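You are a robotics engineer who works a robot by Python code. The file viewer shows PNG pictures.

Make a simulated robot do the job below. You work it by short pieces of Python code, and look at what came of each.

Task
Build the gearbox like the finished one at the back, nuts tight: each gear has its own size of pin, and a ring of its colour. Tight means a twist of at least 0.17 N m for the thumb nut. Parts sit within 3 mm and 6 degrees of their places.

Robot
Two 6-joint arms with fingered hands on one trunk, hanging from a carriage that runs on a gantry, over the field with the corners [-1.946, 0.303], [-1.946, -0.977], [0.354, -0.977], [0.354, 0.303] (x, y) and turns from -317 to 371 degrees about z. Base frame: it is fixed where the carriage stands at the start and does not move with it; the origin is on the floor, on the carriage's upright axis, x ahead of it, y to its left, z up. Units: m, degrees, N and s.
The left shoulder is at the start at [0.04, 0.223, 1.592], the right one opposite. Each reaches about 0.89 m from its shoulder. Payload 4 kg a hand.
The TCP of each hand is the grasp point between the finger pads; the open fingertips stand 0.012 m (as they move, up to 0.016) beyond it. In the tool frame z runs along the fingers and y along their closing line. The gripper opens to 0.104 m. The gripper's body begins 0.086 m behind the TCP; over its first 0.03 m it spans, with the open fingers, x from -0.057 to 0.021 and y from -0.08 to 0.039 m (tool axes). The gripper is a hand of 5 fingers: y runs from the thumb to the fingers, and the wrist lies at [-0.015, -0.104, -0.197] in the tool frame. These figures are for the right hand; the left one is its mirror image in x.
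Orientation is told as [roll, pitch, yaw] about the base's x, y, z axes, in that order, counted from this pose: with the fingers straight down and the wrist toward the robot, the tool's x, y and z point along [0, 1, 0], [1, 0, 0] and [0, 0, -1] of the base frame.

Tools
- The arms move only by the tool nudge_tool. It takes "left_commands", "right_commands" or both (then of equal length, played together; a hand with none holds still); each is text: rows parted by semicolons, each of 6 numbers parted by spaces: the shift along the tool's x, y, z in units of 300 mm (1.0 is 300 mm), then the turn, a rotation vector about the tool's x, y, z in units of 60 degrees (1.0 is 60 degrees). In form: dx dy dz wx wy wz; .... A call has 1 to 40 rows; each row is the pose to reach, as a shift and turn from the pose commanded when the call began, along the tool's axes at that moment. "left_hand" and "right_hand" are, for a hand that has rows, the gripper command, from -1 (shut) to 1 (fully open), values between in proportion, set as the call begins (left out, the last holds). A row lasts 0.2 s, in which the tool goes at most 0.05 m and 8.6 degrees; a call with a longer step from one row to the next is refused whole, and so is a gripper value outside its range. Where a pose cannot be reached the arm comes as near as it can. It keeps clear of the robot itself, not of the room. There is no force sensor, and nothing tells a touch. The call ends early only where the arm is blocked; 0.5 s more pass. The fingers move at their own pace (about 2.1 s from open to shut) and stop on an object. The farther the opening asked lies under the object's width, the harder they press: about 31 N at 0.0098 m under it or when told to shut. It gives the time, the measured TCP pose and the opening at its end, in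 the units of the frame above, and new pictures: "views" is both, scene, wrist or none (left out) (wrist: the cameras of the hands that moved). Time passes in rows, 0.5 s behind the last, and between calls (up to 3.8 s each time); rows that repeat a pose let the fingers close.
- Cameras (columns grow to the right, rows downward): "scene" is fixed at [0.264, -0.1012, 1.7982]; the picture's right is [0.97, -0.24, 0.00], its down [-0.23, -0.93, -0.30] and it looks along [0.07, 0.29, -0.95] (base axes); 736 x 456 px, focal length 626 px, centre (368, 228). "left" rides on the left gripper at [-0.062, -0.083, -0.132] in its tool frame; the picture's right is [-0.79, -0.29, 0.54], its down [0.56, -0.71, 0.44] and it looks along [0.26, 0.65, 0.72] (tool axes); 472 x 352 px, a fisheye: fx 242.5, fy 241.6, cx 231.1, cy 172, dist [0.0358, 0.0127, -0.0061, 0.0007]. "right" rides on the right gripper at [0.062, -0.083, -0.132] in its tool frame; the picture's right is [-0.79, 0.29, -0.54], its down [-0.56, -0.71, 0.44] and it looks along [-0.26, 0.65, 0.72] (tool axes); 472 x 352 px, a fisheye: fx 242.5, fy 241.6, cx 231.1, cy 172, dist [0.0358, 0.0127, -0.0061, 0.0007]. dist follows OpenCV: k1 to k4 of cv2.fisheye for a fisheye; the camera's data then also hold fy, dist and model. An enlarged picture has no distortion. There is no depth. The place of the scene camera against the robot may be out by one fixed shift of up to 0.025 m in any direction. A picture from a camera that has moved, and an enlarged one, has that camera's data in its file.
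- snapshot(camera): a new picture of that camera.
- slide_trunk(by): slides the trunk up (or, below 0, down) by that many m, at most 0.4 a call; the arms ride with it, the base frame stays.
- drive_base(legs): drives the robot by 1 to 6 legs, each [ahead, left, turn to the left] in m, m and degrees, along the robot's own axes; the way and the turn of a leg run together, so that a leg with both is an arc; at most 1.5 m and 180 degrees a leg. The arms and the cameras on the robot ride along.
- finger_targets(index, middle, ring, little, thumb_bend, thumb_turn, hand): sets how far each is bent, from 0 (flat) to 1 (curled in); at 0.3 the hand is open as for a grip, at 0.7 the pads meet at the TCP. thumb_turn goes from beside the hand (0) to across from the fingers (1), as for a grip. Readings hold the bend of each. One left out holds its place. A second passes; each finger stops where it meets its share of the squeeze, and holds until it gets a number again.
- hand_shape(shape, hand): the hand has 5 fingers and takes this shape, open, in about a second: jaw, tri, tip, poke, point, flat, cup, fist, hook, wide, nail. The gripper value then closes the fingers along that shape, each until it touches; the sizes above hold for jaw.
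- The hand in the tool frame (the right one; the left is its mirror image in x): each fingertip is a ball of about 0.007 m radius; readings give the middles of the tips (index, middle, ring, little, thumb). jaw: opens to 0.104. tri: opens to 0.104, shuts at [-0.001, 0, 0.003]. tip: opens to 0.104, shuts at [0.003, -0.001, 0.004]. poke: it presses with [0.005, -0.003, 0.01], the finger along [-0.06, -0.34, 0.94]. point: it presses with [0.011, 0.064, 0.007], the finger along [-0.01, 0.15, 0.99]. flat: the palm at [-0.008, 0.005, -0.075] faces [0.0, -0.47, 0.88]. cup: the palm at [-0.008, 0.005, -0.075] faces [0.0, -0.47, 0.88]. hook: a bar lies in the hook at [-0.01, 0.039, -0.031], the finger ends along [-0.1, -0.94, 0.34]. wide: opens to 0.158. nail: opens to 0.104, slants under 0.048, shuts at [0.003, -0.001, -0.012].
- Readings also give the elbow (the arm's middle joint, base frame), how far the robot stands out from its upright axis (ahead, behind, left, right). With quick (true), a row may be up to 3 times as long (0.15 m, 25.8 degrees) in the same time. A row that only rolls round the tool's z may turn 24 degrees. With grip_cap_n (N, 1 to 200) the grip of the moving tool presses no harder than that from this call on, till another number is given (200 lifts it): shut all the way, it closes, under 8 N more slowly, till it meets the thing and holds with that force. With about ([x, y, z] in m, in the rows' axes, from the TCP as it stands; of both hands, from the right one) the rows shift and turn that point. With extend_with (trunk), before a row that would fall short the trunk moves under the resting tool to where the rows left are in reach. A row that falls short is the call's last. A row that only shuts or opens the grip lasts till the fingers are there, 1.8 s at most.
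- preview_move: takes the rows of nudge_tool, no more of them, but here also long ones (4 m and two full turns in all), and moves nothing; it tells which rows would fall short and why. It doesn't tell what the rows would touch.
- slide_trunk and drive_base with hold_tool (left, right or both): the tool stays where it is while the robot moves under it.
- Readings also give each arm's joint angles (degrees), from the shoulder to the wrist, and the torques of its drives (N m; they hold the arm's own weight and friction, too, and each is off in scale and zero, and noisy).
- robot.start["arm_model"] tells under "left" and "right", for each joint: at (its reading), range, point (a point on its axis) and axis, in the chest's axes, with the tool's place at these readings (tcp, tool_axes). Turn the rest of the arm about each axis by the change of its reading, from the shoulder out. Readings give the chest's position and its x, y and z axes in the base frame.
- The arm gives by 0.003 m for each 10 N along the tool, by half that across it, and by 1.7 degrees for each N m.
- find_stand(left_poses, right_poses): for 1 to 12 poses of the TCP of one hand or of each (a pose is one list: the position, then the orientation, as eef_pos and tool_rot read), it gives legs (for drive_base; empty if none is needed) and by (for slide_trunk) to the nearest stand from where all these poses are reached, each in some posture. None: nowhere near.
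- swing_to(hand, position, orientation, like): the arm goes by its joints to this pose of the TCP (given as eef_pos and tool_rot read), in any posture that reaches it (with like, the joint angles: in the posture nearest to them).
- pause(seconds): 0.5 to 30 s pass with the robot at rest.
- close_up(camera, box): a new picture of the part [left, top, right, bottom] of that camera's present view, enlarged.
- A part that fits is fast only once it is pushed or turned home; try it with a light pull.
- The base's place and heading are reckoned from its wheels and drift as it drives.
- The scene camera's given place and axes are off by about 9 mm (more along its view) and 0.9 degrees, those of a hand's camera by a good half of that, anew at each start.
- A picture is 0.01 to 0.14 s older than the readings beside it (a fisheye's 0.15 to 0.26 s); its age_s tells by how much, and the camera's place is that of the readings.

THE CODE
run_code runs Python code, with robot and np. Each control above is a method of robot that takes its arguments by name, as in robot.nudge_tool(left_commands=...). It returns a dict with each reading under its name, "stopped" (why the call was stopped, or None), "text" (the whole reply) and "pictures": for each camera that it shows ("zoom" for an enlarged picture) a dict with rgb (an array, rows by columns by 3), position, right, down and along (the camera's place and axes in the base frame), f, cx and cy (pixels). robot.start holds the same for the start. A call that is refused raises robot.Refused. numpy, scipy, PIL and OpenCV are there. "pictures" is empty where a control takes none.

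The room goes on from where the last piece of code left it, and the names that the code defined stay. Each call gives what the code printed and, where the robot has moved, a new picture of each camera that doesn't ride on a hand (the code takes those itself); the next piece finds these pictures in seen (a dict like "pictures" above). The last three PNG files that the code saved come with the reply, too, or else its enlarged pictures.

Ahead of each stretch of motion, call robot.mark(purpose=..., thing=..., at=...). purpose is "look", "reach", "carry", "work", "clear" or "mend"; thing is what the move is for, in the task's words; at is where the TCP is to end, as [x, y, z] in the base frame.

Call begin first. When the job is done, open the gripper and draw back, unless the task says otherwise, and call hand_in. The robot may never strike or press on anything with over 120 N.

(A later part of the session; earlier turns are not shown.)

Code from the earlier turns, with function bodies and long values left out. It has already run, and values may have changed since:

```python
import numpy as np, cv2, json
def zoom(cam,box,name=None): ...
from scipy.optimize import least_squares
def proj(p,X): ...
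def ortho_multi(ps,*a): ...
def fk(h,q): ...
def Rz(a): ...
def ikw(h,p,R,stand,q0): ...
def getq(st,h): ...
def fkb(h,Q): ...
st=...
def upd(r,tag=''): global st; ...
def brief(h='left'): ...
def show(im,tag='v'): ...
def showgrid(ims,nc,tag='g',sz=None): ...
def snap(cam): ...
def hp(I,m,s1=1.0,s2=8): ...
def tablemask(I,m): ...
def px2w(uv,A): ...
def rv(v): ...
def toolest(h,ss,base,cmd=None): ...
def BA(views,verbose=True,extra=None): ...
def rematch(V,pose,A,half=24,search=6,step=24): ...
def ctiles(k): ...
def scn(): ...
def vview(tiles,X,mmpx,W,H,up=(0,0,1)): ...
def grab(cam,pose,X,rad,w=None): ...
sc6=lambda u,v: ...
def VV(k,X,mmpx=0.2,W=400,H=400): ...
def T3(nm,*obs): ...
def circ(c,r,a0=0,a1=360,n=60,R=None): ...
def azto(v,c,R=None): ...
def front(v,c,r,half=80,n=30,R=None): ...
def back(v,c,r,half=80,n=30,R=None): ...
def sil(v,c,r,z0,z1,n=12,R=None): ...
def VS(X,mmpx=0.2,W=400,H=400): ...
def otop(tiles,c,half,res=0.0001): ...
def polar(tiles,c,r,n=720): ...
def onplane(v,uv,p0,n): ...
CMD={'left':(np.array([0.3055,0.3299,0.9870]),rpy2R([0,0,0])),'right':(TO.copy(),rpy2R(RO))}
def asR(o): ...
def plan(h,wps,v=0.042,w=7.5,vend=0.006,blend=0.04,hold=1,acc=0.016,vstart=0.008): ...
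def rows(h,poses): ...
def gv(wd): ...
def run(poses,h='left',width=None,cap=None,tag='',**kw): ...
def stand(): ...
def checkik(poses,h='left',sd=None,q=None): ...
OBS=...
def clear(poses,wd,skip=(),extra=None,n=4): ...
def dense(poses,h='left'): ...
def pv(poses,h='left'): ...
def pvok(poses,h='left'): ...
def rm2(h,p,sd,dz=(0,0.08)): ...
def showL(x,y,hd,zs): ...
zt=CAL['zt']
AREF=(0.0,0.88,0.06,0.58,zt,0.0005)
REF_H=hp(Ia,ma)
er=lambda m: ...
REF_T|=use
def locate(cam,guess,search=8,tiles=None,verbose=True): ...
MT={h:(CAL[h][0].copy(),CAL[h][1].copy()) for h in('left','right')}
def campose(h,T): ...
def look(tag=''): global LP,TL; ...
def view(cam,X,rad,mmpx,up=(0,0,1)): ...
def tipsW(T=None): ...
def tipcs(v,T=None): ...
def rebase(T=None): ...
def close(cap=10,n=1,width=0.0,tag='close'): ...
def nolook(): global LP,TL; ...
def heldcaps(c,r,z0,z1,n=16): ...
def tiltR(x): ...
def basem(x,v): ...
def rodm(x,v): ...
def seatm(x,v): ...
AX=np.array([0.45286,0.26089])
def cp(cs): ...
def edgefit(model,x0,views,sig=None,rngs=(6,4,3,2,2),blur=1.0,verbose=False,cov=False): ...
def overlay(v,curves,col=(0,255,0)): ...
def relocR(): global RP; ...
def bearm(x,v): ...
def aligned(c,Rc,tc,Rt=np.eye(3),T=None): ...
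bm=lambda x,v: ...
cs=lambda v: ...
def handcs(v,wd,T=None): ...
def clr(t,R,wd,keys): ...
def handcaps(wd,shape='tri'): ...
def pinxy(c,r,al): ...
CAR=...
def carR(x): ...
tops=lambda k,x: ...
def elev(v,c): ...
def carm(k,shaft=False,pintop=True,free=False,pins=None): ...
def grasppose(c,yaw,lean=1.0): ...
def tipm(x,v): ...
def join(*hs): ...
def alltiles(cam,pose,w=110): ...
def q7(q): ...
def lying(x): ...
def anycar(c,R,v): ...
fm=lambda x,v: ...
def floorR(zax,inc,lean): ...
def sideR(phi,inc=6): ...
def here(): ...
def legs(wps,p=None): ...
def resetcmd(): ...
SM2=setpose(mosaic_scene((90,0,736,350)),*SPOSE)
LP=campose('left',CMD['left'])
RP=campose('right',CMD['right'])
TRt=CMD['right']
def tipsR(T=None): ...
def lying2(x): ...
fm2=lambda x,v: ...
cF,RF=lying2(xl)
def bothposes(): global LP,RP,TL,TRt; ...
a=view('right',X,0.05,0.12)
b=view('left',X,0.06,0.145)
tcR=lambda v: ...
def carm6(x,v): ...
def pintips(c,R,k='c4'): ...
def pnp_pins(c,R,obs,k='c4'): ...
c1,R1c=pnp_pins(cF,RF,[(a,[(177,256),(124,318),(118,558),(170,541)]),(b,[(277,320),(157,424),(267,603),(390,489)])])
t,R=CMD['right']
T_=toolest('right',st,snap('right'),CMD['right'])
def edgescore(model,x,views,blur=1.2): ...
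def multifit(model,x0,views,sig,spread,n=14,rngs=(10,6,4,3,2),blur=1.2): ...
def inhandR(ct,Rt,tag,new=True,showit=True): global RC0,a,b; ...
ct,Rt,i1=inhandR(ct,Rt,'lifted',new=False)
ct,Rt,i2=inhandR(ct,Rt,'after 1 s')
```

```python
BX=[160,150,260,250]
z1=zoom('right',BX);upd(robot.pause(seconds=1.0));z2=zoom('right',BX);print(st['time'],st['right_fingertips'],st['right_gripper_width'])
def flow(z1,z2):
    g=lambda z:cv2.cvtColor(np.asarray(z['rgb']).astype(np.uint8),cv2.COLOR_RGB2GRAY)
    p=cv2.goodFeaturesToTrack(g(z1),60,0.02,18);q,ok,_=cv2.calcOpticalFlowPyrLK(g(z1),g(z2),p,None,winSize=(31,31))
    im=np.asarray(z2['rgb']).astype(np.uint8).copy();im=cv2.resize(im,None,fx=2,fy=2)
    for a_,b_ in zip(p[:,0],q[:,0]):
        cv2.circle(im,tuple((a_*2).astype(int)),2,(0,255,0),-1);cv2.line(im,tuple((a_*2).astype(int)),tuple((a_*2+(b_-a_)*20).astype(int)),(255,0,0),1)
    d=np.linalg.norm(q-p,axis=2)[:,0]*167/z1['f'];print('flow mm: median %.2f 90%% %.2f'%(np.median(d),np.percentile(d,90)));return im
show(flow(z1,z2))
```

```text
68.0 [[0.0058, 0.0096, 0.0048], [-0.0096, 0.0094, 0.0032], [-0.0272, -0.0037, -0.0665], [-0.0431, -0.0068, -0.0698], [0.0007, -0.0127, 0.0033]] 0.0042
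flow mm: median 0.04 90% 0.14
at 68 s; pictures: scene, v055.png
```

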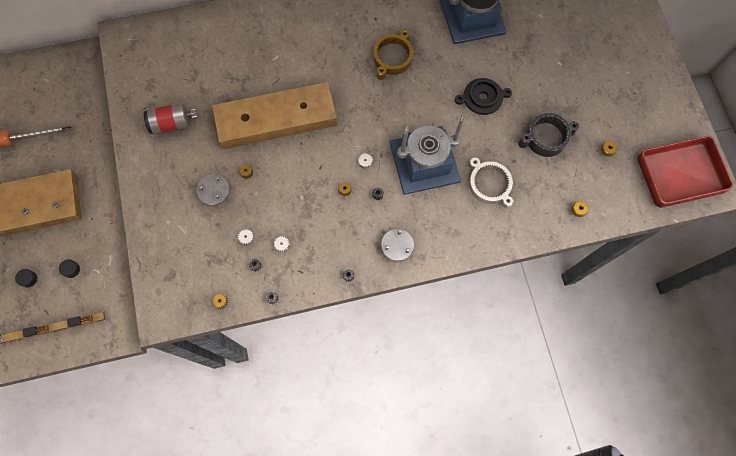

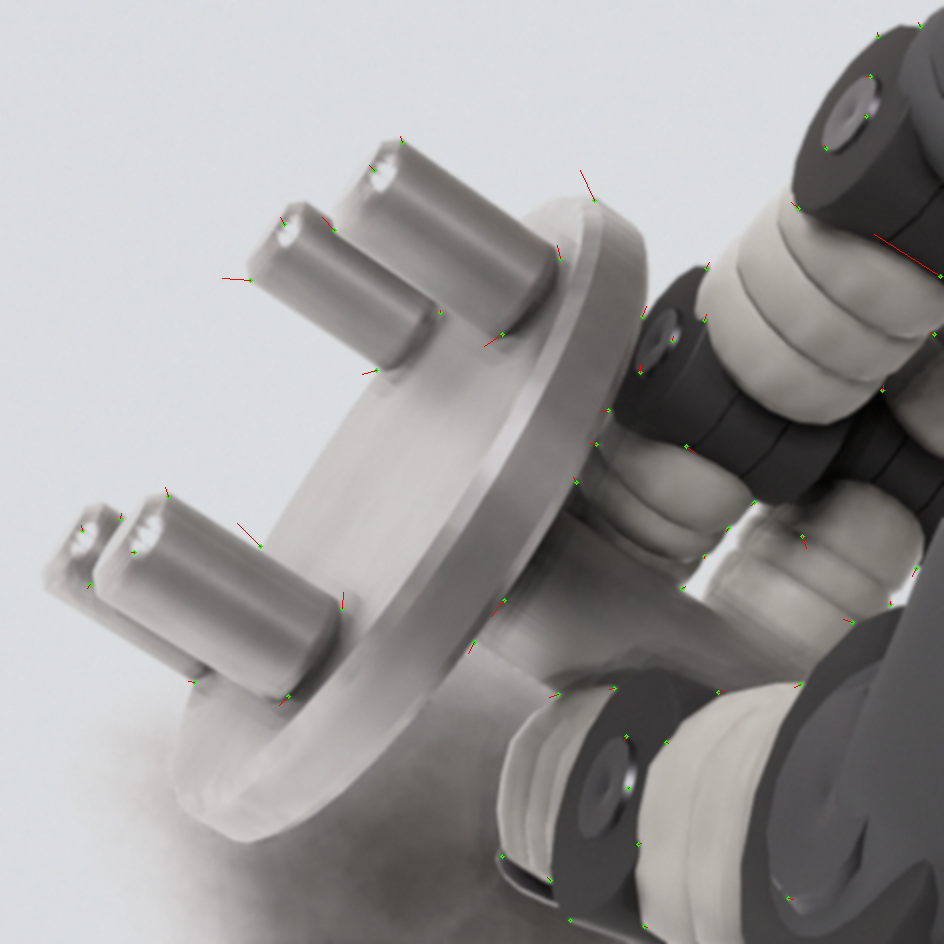

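```python
def uprightR(phi,Rt):
    """tool orientation with the held carrier upright and the fingers toward azimuth phi"""
    R=sideR(phi,0);z=R@Rt[:,2];ax=np.cross(z,[0,0,1]);return rv(ax/max(np.linalg.norm(ax),1e-9)*np.arcsin(np.linalg.norm(ax)))@R
P_,r_,nm_=handcaps(0.006);PRt=P_*[-1,1,1]
def clearR(poses,wd=0.006,skip=(),n=4):
    P,r,nm=handcaps(wd);P=P*[-1,1,1];best={}
    for t,R in poses:
        W=t+P@R.T
        for k,(x,y,ro,z) in list(OBS.items())+[('table',(0.45,5.065,5.0,zt))]:
            if k in skip: continue
            dr=np.hypot(W[:,0]-x,W[:,1]-y)-ro;dz=W[:,2]-z
            if k=='block': dr=np.maximum(np.abs(W[:,0]-x),np.abs(W[:,1]-y))-0.034
            d=np.where((dr>0)&(dz>0),np.hypot(dr,dz),np.maximum(dr,dz))-r;j=d.argmin()
            if k not in best or d[j]<best[k][0]: best[k]=(d[j],nm[j])
    o=sorted(best.items(),key=lambda kv:kv[1][0])[:n];print('clear:',', '.join('%s %.1f(%s)'%(k,v[0]*1e3,v[1]) for k,v in o));return o
for phi in(70,80,90,100,110):
    R=uprightR(phi,Rt);al=np.degrees(np.arctan2(*(R@Rt[:,0])[1::-1]))%90
    T=np.r_[AX,0.8753+0.066-0.018]-R@ct
    print(phi,'pins at %.0f'%al,T,end=' ');clearR([(T,R)],skip=('bearing',),n=5)
    for sd in((0.0,-0.2,70,1.40),(0.05,-0.22,75,1.38),(0.0,-0.17,65,1.36)):
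        print('    ',sd,[ (lambda o:(o[0].round(),round(o[1],4)))(ikw('right',T+[0,0,dz],R,sd,[-3,8,99,128,21,-33])) for dz in(0,0.08)])
```

```text
70 pins at 3 [0.4536 0.2571 0.8958] clear: stack -0.1(ring), block 5.8(ring), c3m 7.6(palm3), rodL 9.1(thumb), b2 10.5(wrist)
     (0.0, -0.2, 70, 1.4) [(array([10., -9., 60., 60., 45., 28.]), np.float64(0.0)), (array([ 2., -9., 87., 80., 37.,  1.]), np.float64(0.0001))]
     (0.05, -0.22, 75, 1.38) [(array([  5., -11.,  70.,  65.,  48.,  19.]), np.float64(0.0)), (array([ -1., -12.,  93.,  80.,  41.,  -4.]), np.float64(0.0001))]
     (0.0, -0.17, 65, 1.36) [(array([  3., -12.,  77.,  63.,  36.,  17.]), np.float64(0.0)), (array([ -2., -12.,  98.,  88.,  31., -12.]), np.float64(0.0))]
80 pins at 13 [0.4543 0.2573 0.8958] clear: stack -0.1(ring), c3m 2.7(wrist), block 6.4(ring), rodL 13.8(thumb), rodR 14.3(middle)
     (0.0, -0.2, 70, 1.4) [(array([ 6., -6., 64., 54., 35., 34.]), np.float64(0.0)), (array([-1., -3., 91., 87., 27., -0.]), np.float64(0.0))]
     (0.05, -0.22, 75, 1.38) [(array([ 2., -8., 75., 63., 36., 22.]), np.float64(0.0)), (array([-4., -6., 97., 89., 31., -7.]), np.float64(0.0))]
     (0.0, -0.17, 65, 1.36) [(array([ 0., -9., 80., 61., 25., 22.]), np.float64(0.0)), (array([ -4.,  -4., 101., 103.,  22., -19.]), np.float64(0.0))]
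90 pins at 23 [0.4549 0.2576 0.8958] clear: stack -0.1(ring), c3m 3.1(wrist), block 5.1(ring), rodR 9.4(middle), rodL 18.0(thumb)
     (0.0, -0.2, 70, 1.4) [(array([ 5., -3., 64., 40., 28., 50.]), np.float64(0.0)), (array([-2.,  3., 92., 93., 17., -1.]), np.float64(0.0))]
     (0.05, -0.22, 75, 1.38) [(array([-0., -5., 77., 57., 26., 31.]), np.float64(0.0)), (array([ -6.,   1.,  99., 100.,  22., -10.]), np.float64(0.0))]
     (0.0, -0.17, 65, 1.36) [(array([-0., -6., 80., 46., 17., 39.]), np.float64(0.0)), (array([ -5.,   4., 101., 120.,  14., -27.]), np.float64(0.0001))]
100 pins at 33 [0.4554 0.258  0.8958] clear: stack -0.1(ring), block 1.7(ring), rodR 4.4(middle), c3m 11.4(wrist), rodL 21.3(thumb)
     (0.0, -0.2, 70, 1.4) [(array([ 6., -0., 58., 16., 27., 75.]), np.float64(0.0)), (array([-2.,  8., 92., 94.,  7.,  4.]), np.float64(0.0))]
     (0.05, -0.22, 75, 1.38) [(array([-1., -2., 74., 36., 20., 53.]), np.float64(0.0)), (array([ -7.,   8.,  99., 110.,  14., -13.]), np.float64(0.0))]
     (0.0, -0.17, 65, 1.36) [(array([-3.,  5., 90., 93.,  2.,  1.]), np.float64(0.0198)), (array([ -4.,  13.,  97., 143.,   5., -41.]), np.float64(0.0))]
110 pins at 43 [0.4559 0.2585 0.8958] clear: rodR -1.5(middle), block -1.4(little), stack -0.1(ring), rodL 23.4(thumb), wring 25.2(little)
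     (0.0, -0.2, 70, 1.4) [(array([  8.,  16.,  52., 164., -31., -66.]), np.float64(0.0257)), (array([-2., 14., 91., 95., -2.,  8.]), np.float64(0.0065))]
     (0.05, -0.22, 75, 1.38) [(array([-4.,  7., 89., 85.,  2., 11.]), np.float64(0.0305)), (array([ -6.,  15.,  97., 120.,   4., -16.]), np.float64(0.0001))]
     (0.0, -0.17, 65, 1.36) [(array([  3.,  15.,  72., 154., -19., -50.]), np.float64(0.0)), (array([ -2.,  21.,  91., 164.,  -5., -53.]), np.float64(0.042))]
at 68 s; pictures: none, as the robot has not moved
```

```python
IS=(-0.01,-0.19,72,1.39)
Ru=uprightR(80,Rt);Tc=np.array([0.435,0.18,0.975])
qc,e=ikw('right',Tc,Ru,IS,[-3,3,92,87,27,0]);print(qc,e)
qi,e=ikw('right',np.r_[AX,0.8753+0.066-0.011]-Ru@ct,Ru,IS,qc);print(qi,e)
def fkw(h,q,sd=None):
    sd=sd or stand();t,R,_,_=fk(h,q);return Rz(sd[2])@t+[sd[0],sd[1],sd[3]],Rz(sd[2])@R
q0=getq(st,'right');T0=fkw('right',q0);d0=CMD['right'][0]-T0[0]
wps=[]
for u in np.linspace(0.15,1,7):
    t,R=fkw('right',q0+(qc-q0)*u);wps.append((t+d0*(1-u),R));print(t.round(3),(R@Rt[:,2]).round(2))
wps=[(CMD['right'][0]+[0.008,0.0,0.025],CMD['right'][1])]+wps[1:]
ps=plan('right',wps,v=0.028,w=5,acc=0.006,vstart=0.005,vend=0.004,blend=0.04);checkik(ps,'right');print(len(ps),pv(ps,'right'))
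print(min((np.hypot(np.maximum((t+PRt@R.T)[:,0]+0.058,0),np.maximum((t+PRt@R.T)[:,1]+0.824,0))-r_).min() for t,R in ps))
```

```text
[-16.7125   2.2343 107.0529  93.0991  29.6586  -1.4888] 1.7764690862826582e-06
[ 1.4796 -2.433  74.9233 65.4129 32.2731 25.249 ] 8.732518349474206e-05
[ 0.072 -0.873  0.084] [ 0.83 -0.35  0.43]
[ 0.096 -0.922  0.129] [ 0.73 -0.35  0.58]
[ 0.117 -0.964  0.18 ] [ 0.62 -0.33  0.72]
[ 0.134 -0.999  0.236] [ 0.48 -0.27  0.83]
[ 0.147 -1.028  0.296] [ 0.33 -0.2   0.92]
[ 0.157 -1.048  0.358] [ 0.17 -0.1   0.98]
[ 0.162 -1.062  0.421] [0. 0. 1.]
ik: err 0.0001 margin 25.2 maxstep 14.1 min|j6| 16 end [-17.   2. 107.  93.  30.  -1.]
24 every row is in reach
0.03234351943216034
at 68 s; pictures: scene
```

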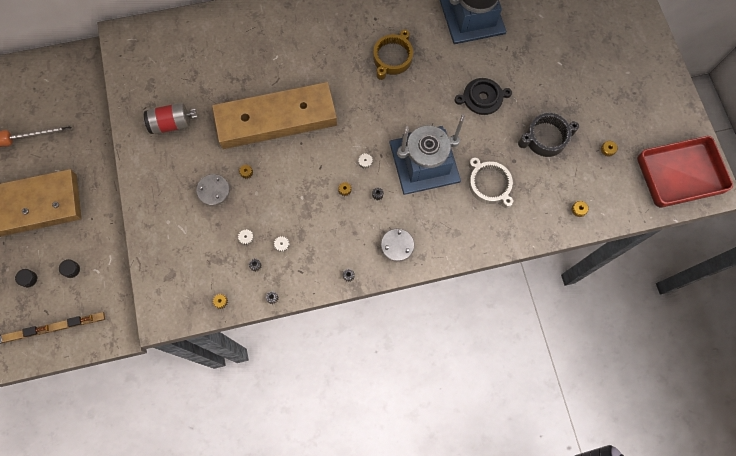

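```python
robot.mark(purpose='mend',thing='bring the four-pin carrier back to the bearing',at=[AX[0],AX[1],0.902])
run(ps,'right',tag='upright');z3=zoom('right',BX);print(st['right_fingertips'])
im=flow(z2,z3)
bothposes();b=view('left',TRt[0]+TRt[1]@[0,-0.04,-0.09],0.2,0.45)
showgrid([im,b['rgb']],2)
```

```text
upright rows 24 cmd [ 0.1622 -1.0617  0.4211] [  89.6   -0.3 -151.6] read-cmd [2.4 1.5 0.8] [-0.05  0.23  0.1 ] w 0.0035 chest z 0.8361 t 72.8
[[0.0058, 0.0084, 0.0049], [-0.0096, 0.0094, 0.0032], [-0.0272, -0.0037, -0.0665], [-0.0431, -0.0068, -0.0698], [-0.0005, -0.0125, 0.0027]]
flow mm: median 8.34 90% 42.80
at 73 s; pictures: scene, g056.png
```

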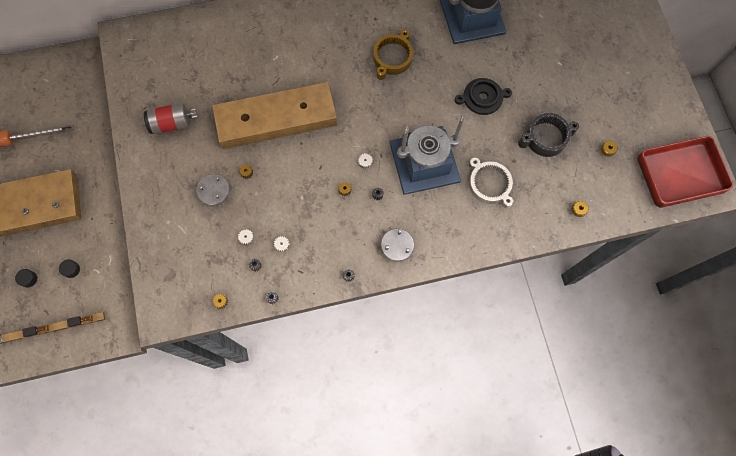

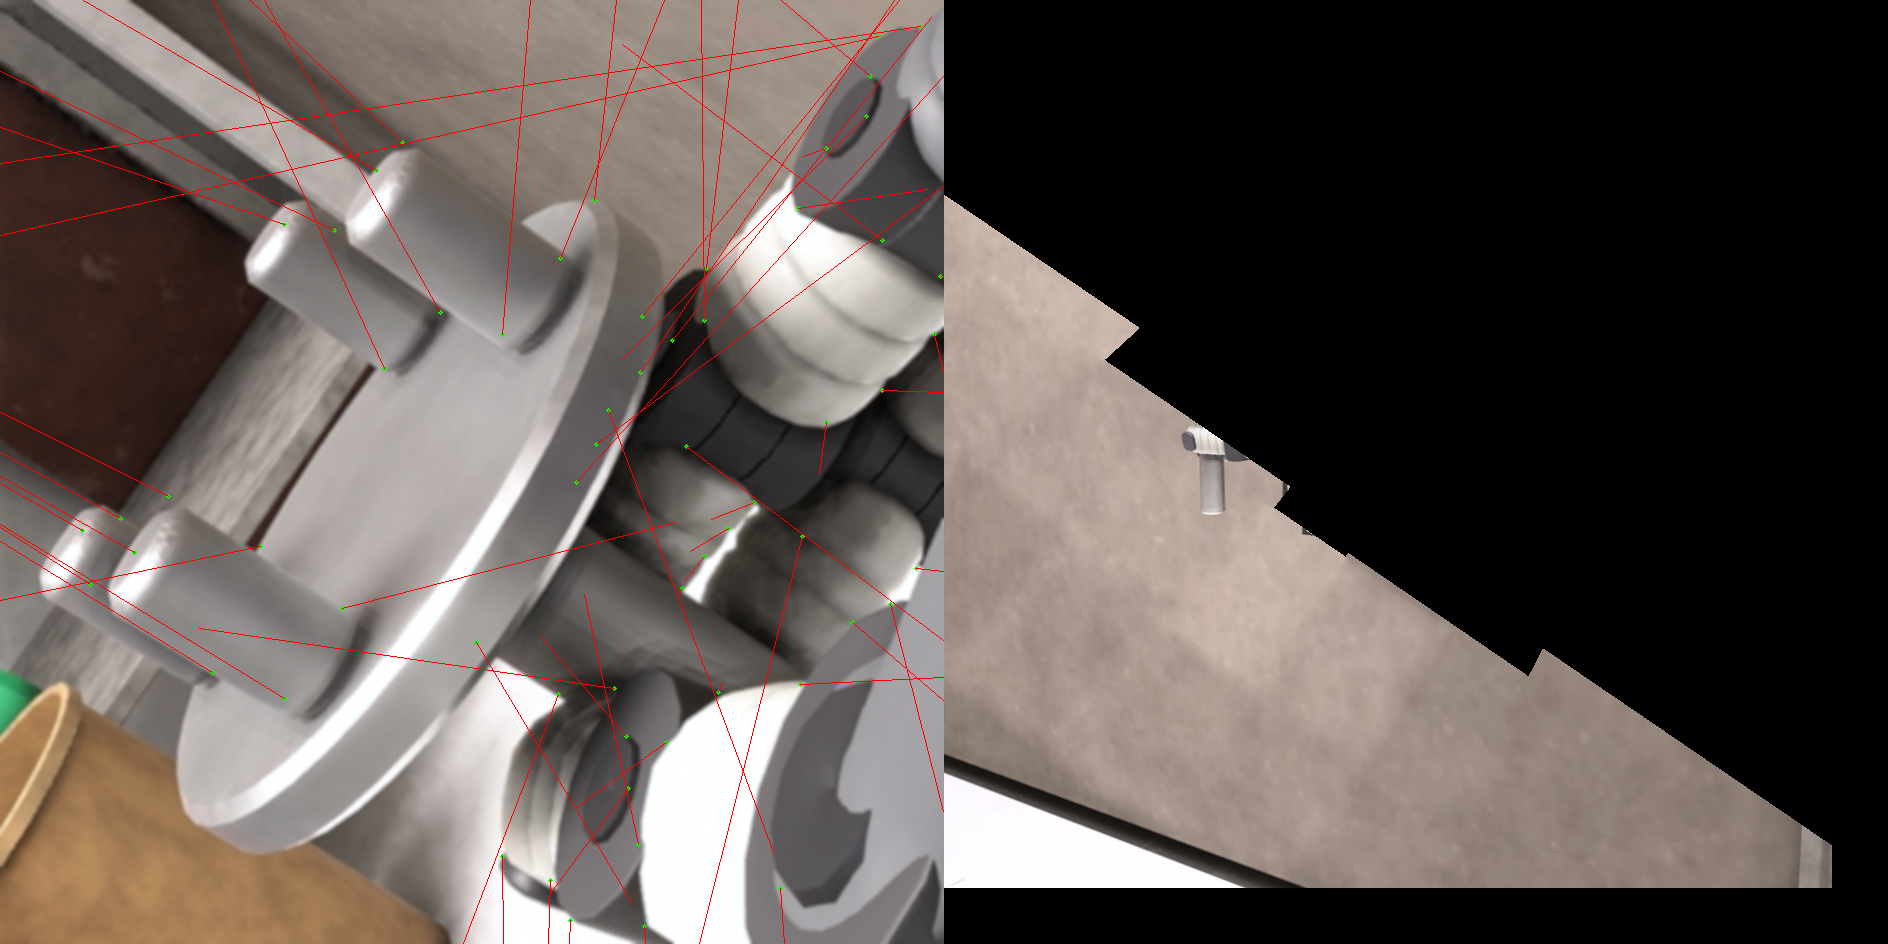

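```python
def sweep(wps,z,qs=None):
    p=here();out={'left':[],'right':[]};base=[]
    for lg in legs(wps):
        for u in np.linspace(0,1,25):
            th=lg[2]*u;d=Rz(p[2]+th/2)@[lg[0]*u,lg[1]*u,0]*np.sinc(np.radians(th/2)/np.pi);sd=(p[0]+d[0],p[1]+d[1],p[2]+th,z);base.append(sd)
            for h in out: out[h].append(fkw(h,getq(st,h),sd))
        p=sd[:3]
    base=np.array(base);print('base to scene cam %.2f'%np.hypot(base[:,0]-0.247,base[:,1]+0.12).min(),'x max %.3f'%base[:,0].max());return out
W=[(0.10,-0.42,0),IS[:3]]
o=sweep(W,IS[3]);clear(o['left'],0.03);clearR(o['right'])
for h in o: print(h,np.array([t for t,R in o[h]])[::7].round(2).tolist())
```

```text
base to scene cam 0.23 x max 0.282
clear: b3 120.4(middle), b4 122.0(index), b2 122.7(middle), y3 129.4(index)
clear: rodL 68.4(thumb), rodR 85.1(middle), c3m 87.6(palm2), stack 96.7(middle)
left [[0.64, -0.7, 0.95], [0.65, -0.52, 0.95], [0.59, -0.35, 0.95], [0.48, -0.2, 0.95], [0.38, -0.08, 0.95], [0.23, 0.08, 0.95], [0.05, 0.17, 0.95], [-0.16, 0.19, 0.95]]
right [[0.16, -1.06, 0.97], [0.33, -1.02, 0.97], [0.47, -0.93, 0.97], [0.56, -0.79, 0.97], [0.63, -0.61, 0.97], [0.67, -0.33, 0.97], [0.6, -0.05, 0.97], [0.43, 0.18, 0.97]]
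at 73 s; pictures: none, as the robot has not moved
```

```python
upd(robot.slide_trunk(by=0.4));upd(robot.slide_trunk(by=IS[3]-st['chest position'][2]));brief('right')
assert st['right_gripper_width']>0.002
upd(robot.drive_base(legs=legs(W)));brief();brief('right');print(st['robot x, y, heading'],st['right_fingertips'])
resetcmd();bothposes()
showgrid([snap('left')['rgb'],snap('right')['rgb']],2,sz=(944,704))
```

```text
right pos [ 0.1647 -1.0618  0.9771] rot [89.5, -0.5, -151.4] w 0.0039 q [-16.8, 2.0, 0.0, 107.1, 92.6, 29.3, -1.5] chest [0.2829, -0.4964, 1.3927] t 80.7
left pos [-0.1659  0.1907  0.9509] rot [0.1, 0.2, 7.8] w 0.0294 q [-20.4, 34.8, 0.0, 132.3, 57.4, -76.6, -40.5] chest [-0.0132, -0.1903, 1.3934] t 87.5
right pos [0.4301 0.1807 0.9767] rot [89.5, -0.4, -9.6] w 0.0047 q [-16.8, 1.9, 0.0, 107.1, 92.5, 29.3, -1.4] chest [-0.0132, -0.1903, 1.3934] t 87.5
[-0.0118, -0.1913, 72.3] [[0.0055, 0.0076, 0.0042], [-0.0096, 0.0094, 0.0032], [-0.0272, -0.0037, -0.0665], [-0.0431, -0.0068, -0.0698], [-0.0005, -0.0125, 0.0027]]
at 87 s; pictures: scene, g057.png
```

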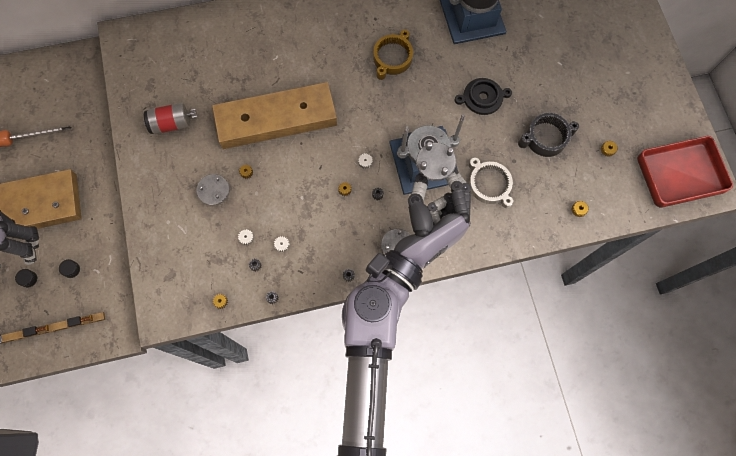

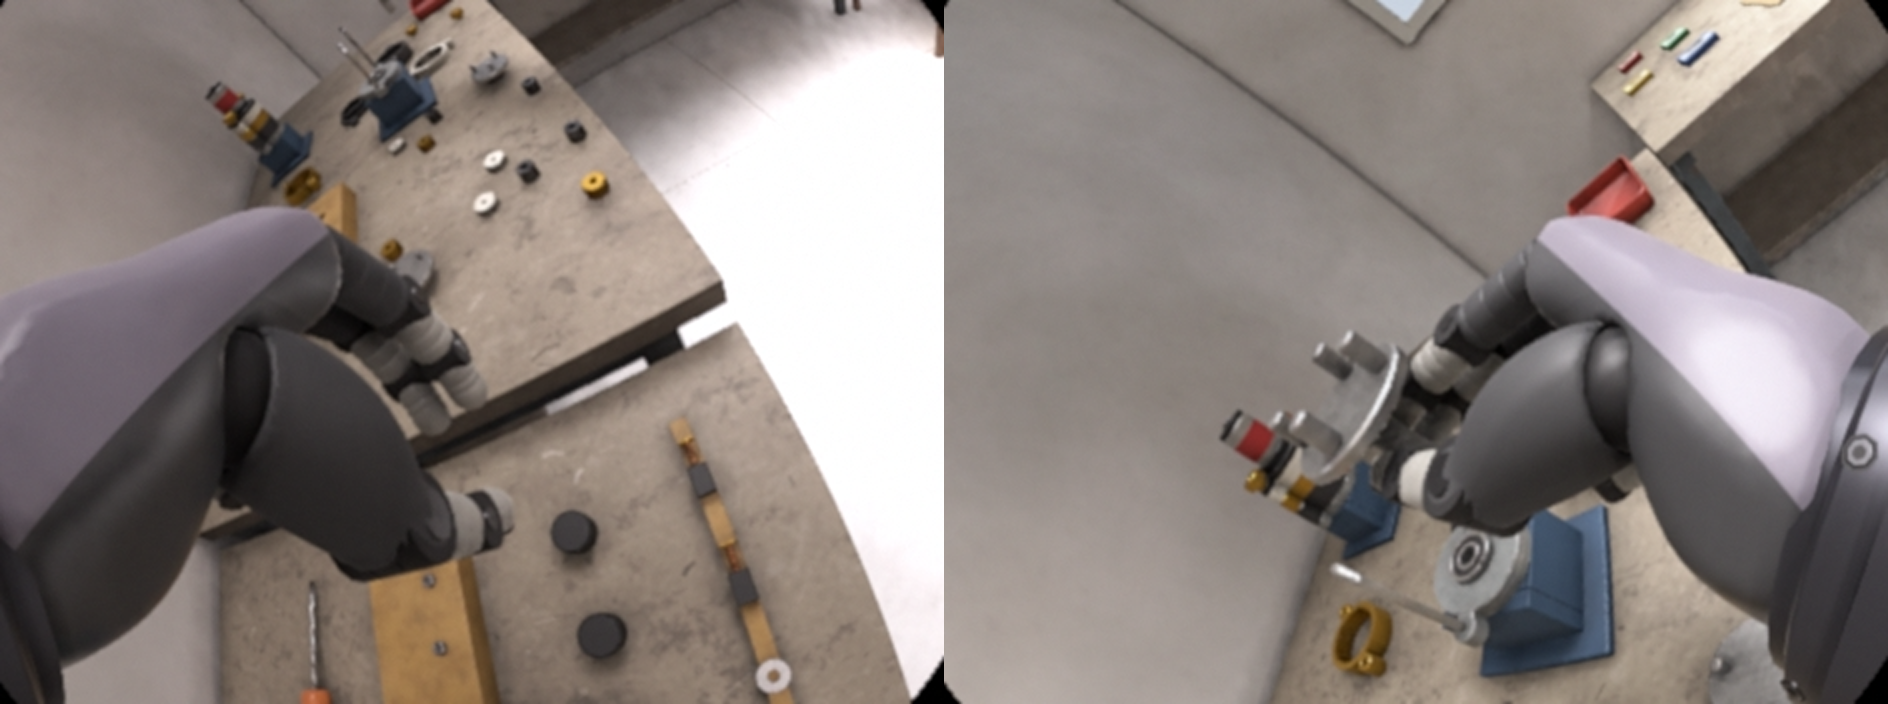

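```python
Ic,mc=ortho_multi([SM2],*AREF);Tc_=tablemask(Ic,mc);hc=hp(Ic,mc)
use=er(Tc_)&~er(REF_T);REF_H[use]=hc[use];REF_T|=use
LP0=LP;LP=locate('left',LP,search=16)
Dw=(LP[1]@LP0[1].T);dW=LP[0]-Dw@LP0[0];print('drift at fixture',(Dw@np.r_[AX,0.9]+dW-np.r_[AX,0.9])*1e3)
gR=(Dw@RP[0]+dW,Dw@RP[1])
try:
    tl=[zoom('right',[x,y,x+90,y+90]) for x,y in((150,262),(230,262),(300,262),(170,220),(320,60),(330,200))]
    RP=locate('right',gR,search=12,tiles=tl)
except Exception as ex: print(ex);RP=gR
def toolfromcam(h,P): R=P[1]@MT[h][1].T;return (P[0]-R@MT[h][0],R)
TRt=toolfromcam('right',RP);print(TRt[0],CMD['right'][0])
c,R=TRt[0]+TRt[1]@ct,TRt[1]@Rt;RC0=R
a=view('right',c-[0,0,0.01],0.045,0.12);b=view('scene',c,0.045,0.12)
x=multifit(carm6,np.r_[c*1e3,0,0,0],[a,b],[4,4,4,8,8,10],[1.2,1.2,1.2,2,2,3],n=12)
showgrid([overlay(a,carm6(x,a)),overlay(b,carm6(x,b))],2)
```

```text
loc left 5 tiles 659 pts med 0.172 d [-0.29 -1.64 -1.72] [-0.043 -0.093  0.033] sd [0.03 0.03 0.05]
drift at fixture [-0.0791 -1.3759 -0.7018]
loc right 6 tiles 134 pts med 0.058 d [ 1.66 -0.5   0.87] [-0.008  0.081  0.118] sd [0.05 0.04 0.07]
[0.4304 0.1796 0.9771] [0.4292 0.1812 0.9771]
multifit score 7.20 [ 426.89  181.28 1003.15    2.51   -1.24    0.91]
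at 87 s; pictures: g058.png
```

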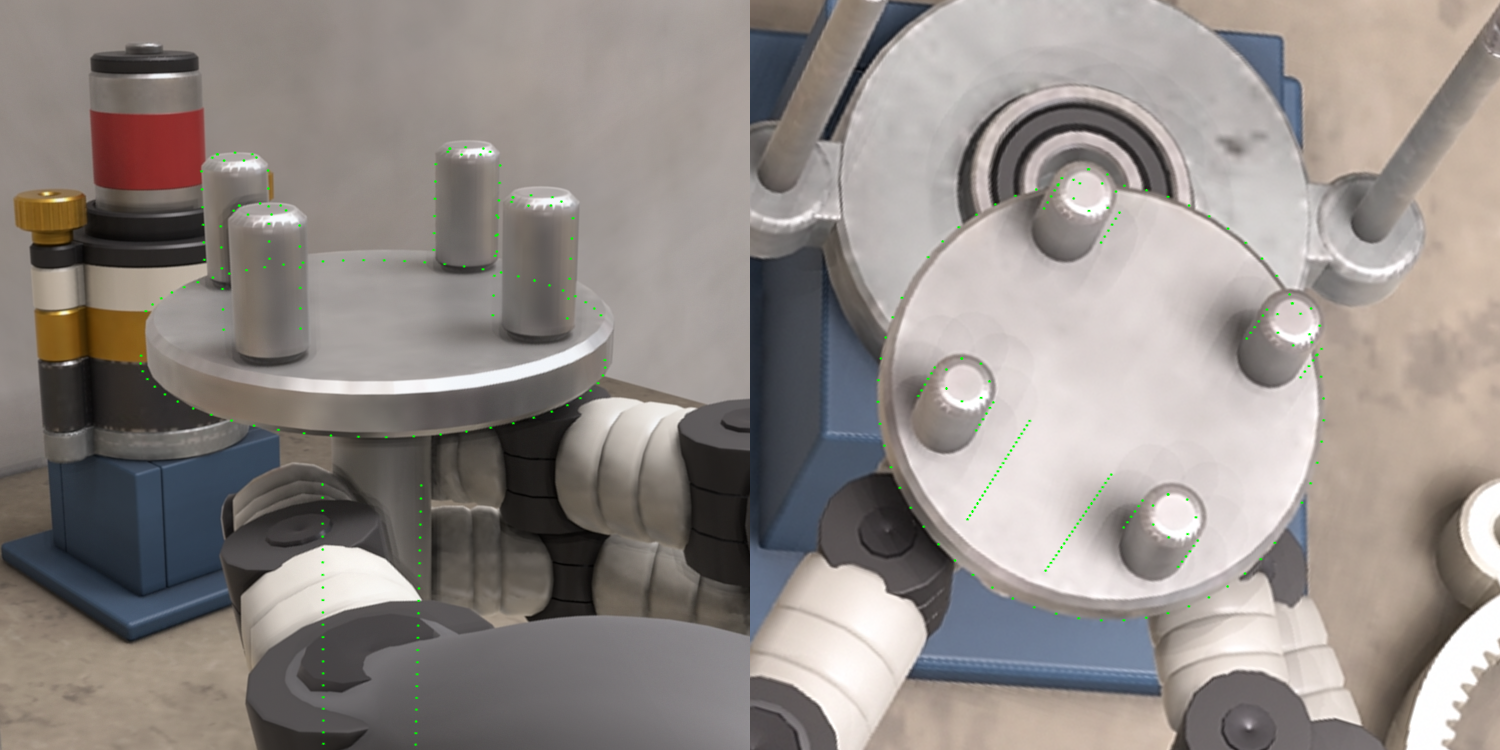

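```python
def c4own(x,v):
    c=x[:3]/1e3;R=carR(x);z=R[:,2]
    cs=[back(v,c,0.026,35,20,R),front(v,c-z*0.006,0.026,40,24,R),front(v,c,0.026,60,30,R)]+sil(v,c,0.027,-0.0048,-0.0012,4,R)+[sil(v,c,0.006,-0.026,-0.017,8,R)[1]]
    for i in range(4):
        p=c+R@Rz(90*i)@[0.0205,0,0];cs+=sil(v,p,0.004,0.002,0.0135,12,R)+[back(v,p+z*0.0157,0.0027,50,6,R)]
    return cs
c=x[:3]/1e3;R=rv(np.radians(x[3:6]))@RC0;tv=np.degrees([-R[1,2],R[0,2]]);al=np.degrees(np.arctan2(R[1,0],R[0,0]))
xo=multifit(c4own,np.r_[c*1e3+[0,0,0.8],tv,al],[a],[4,4,4,8,8,10],[0.8,0.8,0.8,1.5,1.5,2],n=14,rngs=(8,5,3,2))
xs_=multifit(carm('c4'),xo,[b],[4,4,.3,8,8,10],[0.5,0.5,0.01,1.5,1.5,1],n=8,rngs=(8,5,3,2))
showgrid([overlay(a,c4own(xo,a)),overlay(b,carm('c4')(xs_,b))],2)
```

```text
multifit score 6.48 [ 427.35  180.8  1003.75    1.64   -2.49  105.45]
multifit score 6.45 [ 426.73  181.22 1003.51    1.39   -2.45  105.52]
at 87 s; pictures: g059.png
```

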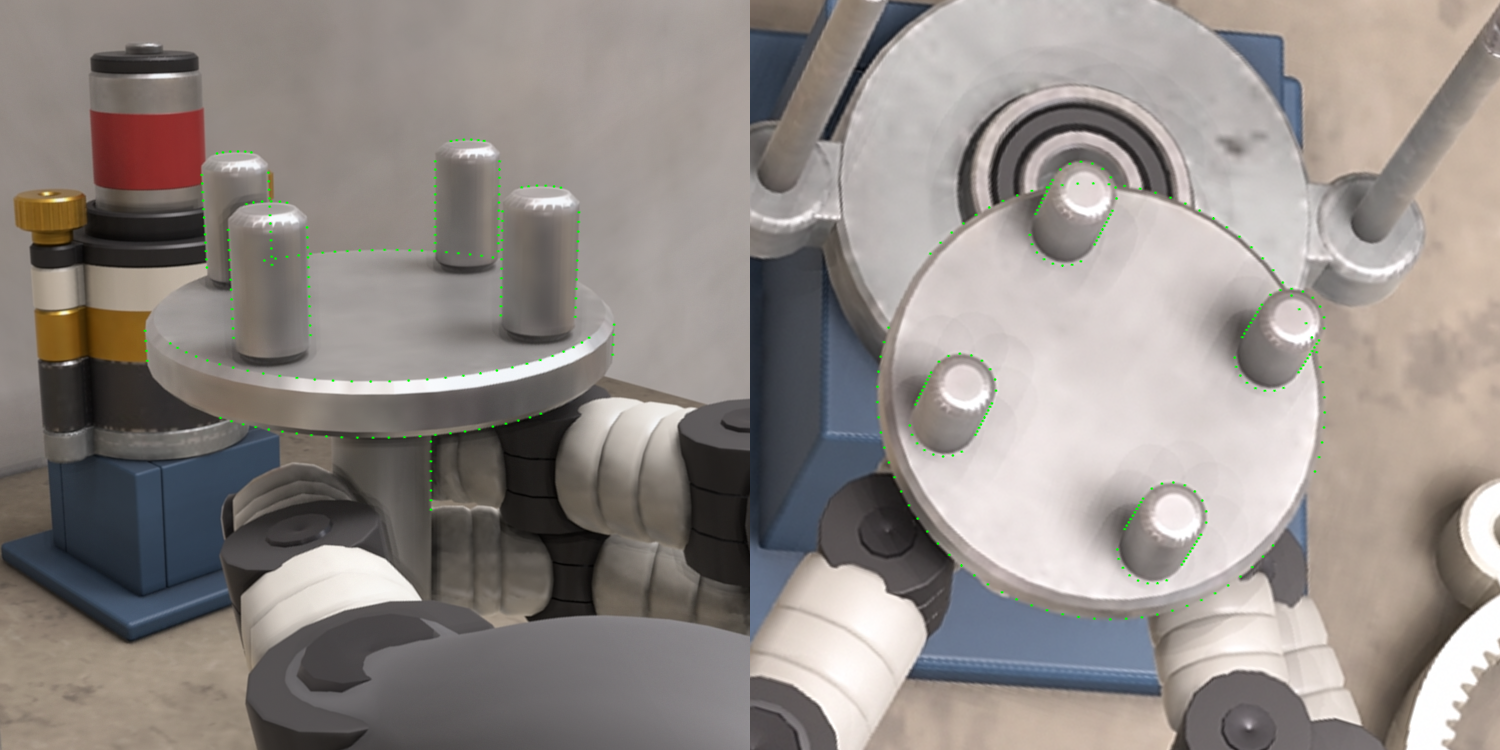

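```python
xm=(xo+xs_)/2;c=xm[:3]/1e3;R=carR(xm);ct=TRt[1].T@(c-TRt[0]);Rt=TRt[1].T@R;print(ct,Rt[:,2])
CMD['right']=TRt
th,Rh=aligned(c,tiltR(xm[3:5]),np.r_[AX,0.8753+0.066+0.005],T=TRt)
ps=plan('right',[(th+[-0.003,-0.012,0.03],Rh),(th+[0,0,0.012],Rh),(th,Rh)],v=0.022,acc=0.008,vstart=0.005,vend=0.003,blend=0.015,hold=2)
checkik(ps,'right');o=clearR(dense(ps,'right'),n=5);print(pv(ps,'right'));clearR([(th-[0,0,0.016],Rh)],n=5,skip=('bearing',))
if o[0][1][0]>0.004:
    run(ps,'right',tag='shaft over bearing');bothposes()
    LP=locate('left',LP,search=12)
    tl=[zoom('right',[x,y,x+90,y+90]) for x,y in((150,262),(230,262),(300,262),(170,220),(320,60),(330,200),(280,40))]
    try: RP=locate('right',RP,search=10,tiles=tl)
    except Exception as ex: print(ex)
    TRt=toolfromcam('right',RP);c,R=TRt[0]+TRt[1]@ct,TRt[1]@Rt
    a=view('right',c-[0,0,0.01],0.045,0.12);b=view('scene',c,0.045,0.12);d=view('left',np.r_[AX-[0.03,0.08],0.885],(0.16,0.07),0.2)
    x0=np.r_[c*1e3,np.degrees([-R[1,2],R[0,2],np.arctan2(R[1,0],R[0,0])])]
    xo=multifit(c4own,x0,[a],[4,4,4,8,8,10],[0.6,0.6,0.6,1,1,1],n=8,rngs=(8,5,3,2))
    xs_=multifit(carm('c4'),xo,[b],[4,4,.3,8,8,10],[0.5,0.5,0.01,1,1,1],n=8,rngs=(8,5,3,2))
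    showgrid([overlay(a,c4own(xo,a)),overlay(b,carm('c4')(xs_,b))],2)
    show(overlay(d,sil(d,xo[:3]/1e3,0.006,-0.066,-0.046,10,carR(xo))+[circ(np.r_[AX,0.8753],0.006,n=16)]))
```

```text
[ 0.0266 -0.0033  0.0006] [ 0.9987 -0.0296 -0.0426]
ik: err 0.0000 margin 23.4 maxstep 4.5 min|j6| 29 end [-1.  0. 83. 83. 29. 10.]
clear: stack 8.8(little), rodR 13.1(middle), rodL 13.8(thumb), block 17.8(little), bearing 24.4(ring)
every row is in reach
clear: stack 2.8(ring), block 8.1(little), rodR 13.1(middle), rodL 13.8(thumb), c3m 18.9(wrist)
shaft over bearing rows 10 cmd [0.455  0.2587 0.9197] [87.6  1.7 -9.5] read-cmd [-2.   0.3  0.8] [ 0.03 -0.1  -0.22] w 0.0061 chest z 1.3934 t 89.5
loc left 5 tiles 497 pts med 0.146 d [-0.69 -1.25 -1.86] [ 0.003 -0.061  0.027] sd [0.04 0.04 0.07]
loc right 7 tiles 206 pts med 0.056 d [-0.28 -1.46  0.43] [0.06  0.047 0.261] sd [0.03 0.03 0.02]
multifit score 6.22 [452.02 259.8  947.08   0.11   1.46 106.58]
multifit score 5.91 [451.87 259.85 947.11  -0.24   1.57 106.68]
at 90 s; pictures: scene, g060.png, v061.png
```

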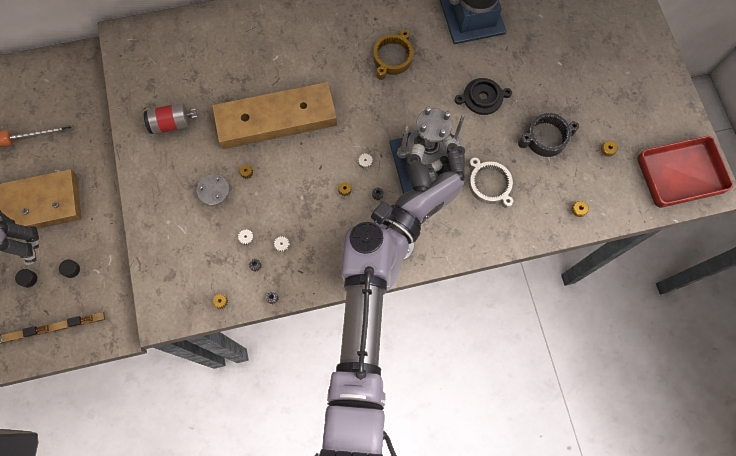

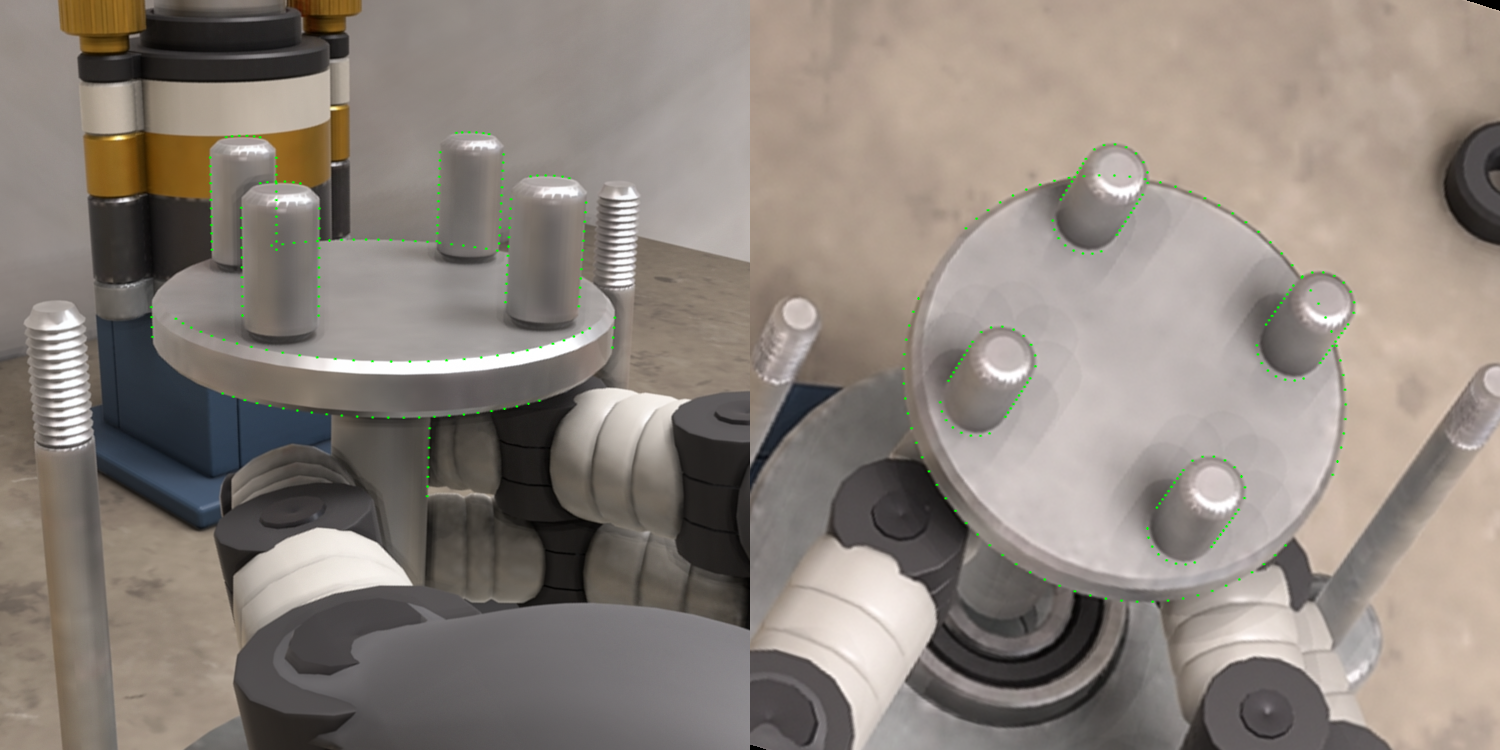

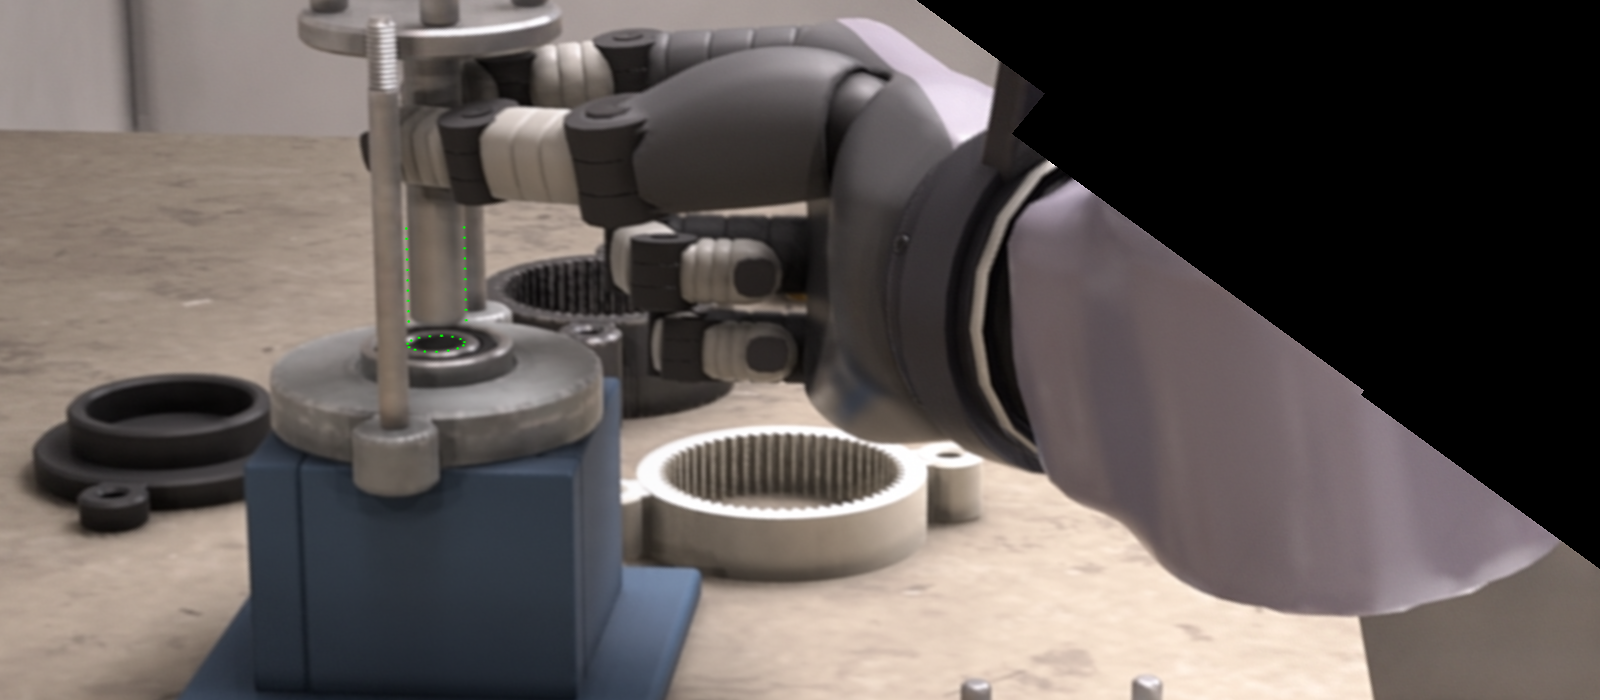

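```python
print('wrist bottom',onplane(d,(1320,615),np.array([0.335,0,0]),np.array([1.,0,0])))
def measure_c4(side=True):
    global RP,LP,TRt,a,b,d,xo,xs_,ct,Rt,xm
    bothposes();LP=locate('left',LP,search=12,verbose=False)
    tl=[zoom('right',[x,y,x+90,y+90]) for x,y in((150,262),(230,262),(300,262),(170,220),(320,60),(330,200),(280,40))]
    try: RP=locate('right',RP,search=10,tiles=tl)
    except Exception as ex: print(ex)
    TRt=toolfromcam('right',RP);c,R=TRt[0]+TRt[1]@ct,TRt[1]@Rt
    a=view('right',c-[0,0,0.01],0.045,0.12);b=view('scene',c-[0,0,0.02],0.045,0.12);d=view('left',np.r_[AX-[0.0,0.03],0.895],(0.08,0.055),0.12)
    x0=np.r_[c*1e3,np.degrees([-R[1,2],R[0,2],np.arctan2(R[1,0],R[0,0])])]
    xo=multifit(c4own,x0,[a],[4,4,4,8,8,10],[0.6,0.6,0.6,1,1,1],n=8,rngs=(8,5,3,2))
    xs_=multifit(carm('c4'),xo,[b],[4,4,.3,8,8,10],[0.5,0.5,0.01,1,1,1],n=8,rngs=(8,5,3,2))
    xm=(xo+xs_)/2;c=xm[:3]/1e3;R=carR(xm);ct=TRt[1].T@(c-TRt[0]);Rt=TRt[1].T@R
    print('tip - bearing top',((c-R[:,2]*0.066-np.r_[AX,0.8753])*1e3).round(2))
    showgrid([overlay(a,c4own(xo,a)),overlay(b,carm('c4')(xs_,b))],2)
    show(overlay(d,sil(d,c,0.006,-0.066,-0.046,10,R)+[circ(np.r_[AX,0.8753],0.006,n=16)]))
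xm=(xo+xs_)/2;c=xm[:3]/1e3;R=carR(xm);ct=TRt[1].T@(c-TRt[0]);Rt=TRt[1].T@R
CMD['right']=TRt
th,Rh=aligned(c,tiltR(xm[3:5]),np.r_[AX,0.8753+0.066+0.0015],T=TRt)
run(plan('right',[(th+[0,0,0.002],Rh),(th,Rh)],v=0.004,w=0.8,vstart=0.003,vend=0.002,hold=1),'right',tag='align');measure_c4()
```

```text
wrist bottom [0.335  0.0814 0.8654]
align rows 4 cmd [0.4549 0.2592 0.9159] [87.9  0.2 -9.3] read-cmd [0.5 1.7 0.6] [ 0.1  -0.05 -0.2 ] w 0.0061 chest z 1.3934 t 90.4
loc right 7 tiles 185 pts med 0.054 d [-0.02 -1.29  1.64] [-0.062  0.015  0.188] sd [0.03 0.04 0.02]
multifit score 6.06 [452.6  260.85 944.03   0.08  -0.13 106.69]
multifit score 5.82 [452.51 261.22 943.14  -0.16   0.01 106.68]
tip - bearing top [-0.23  0.1   2.28]
at 90 s; pictures: scene, g062.png, v063.png
```

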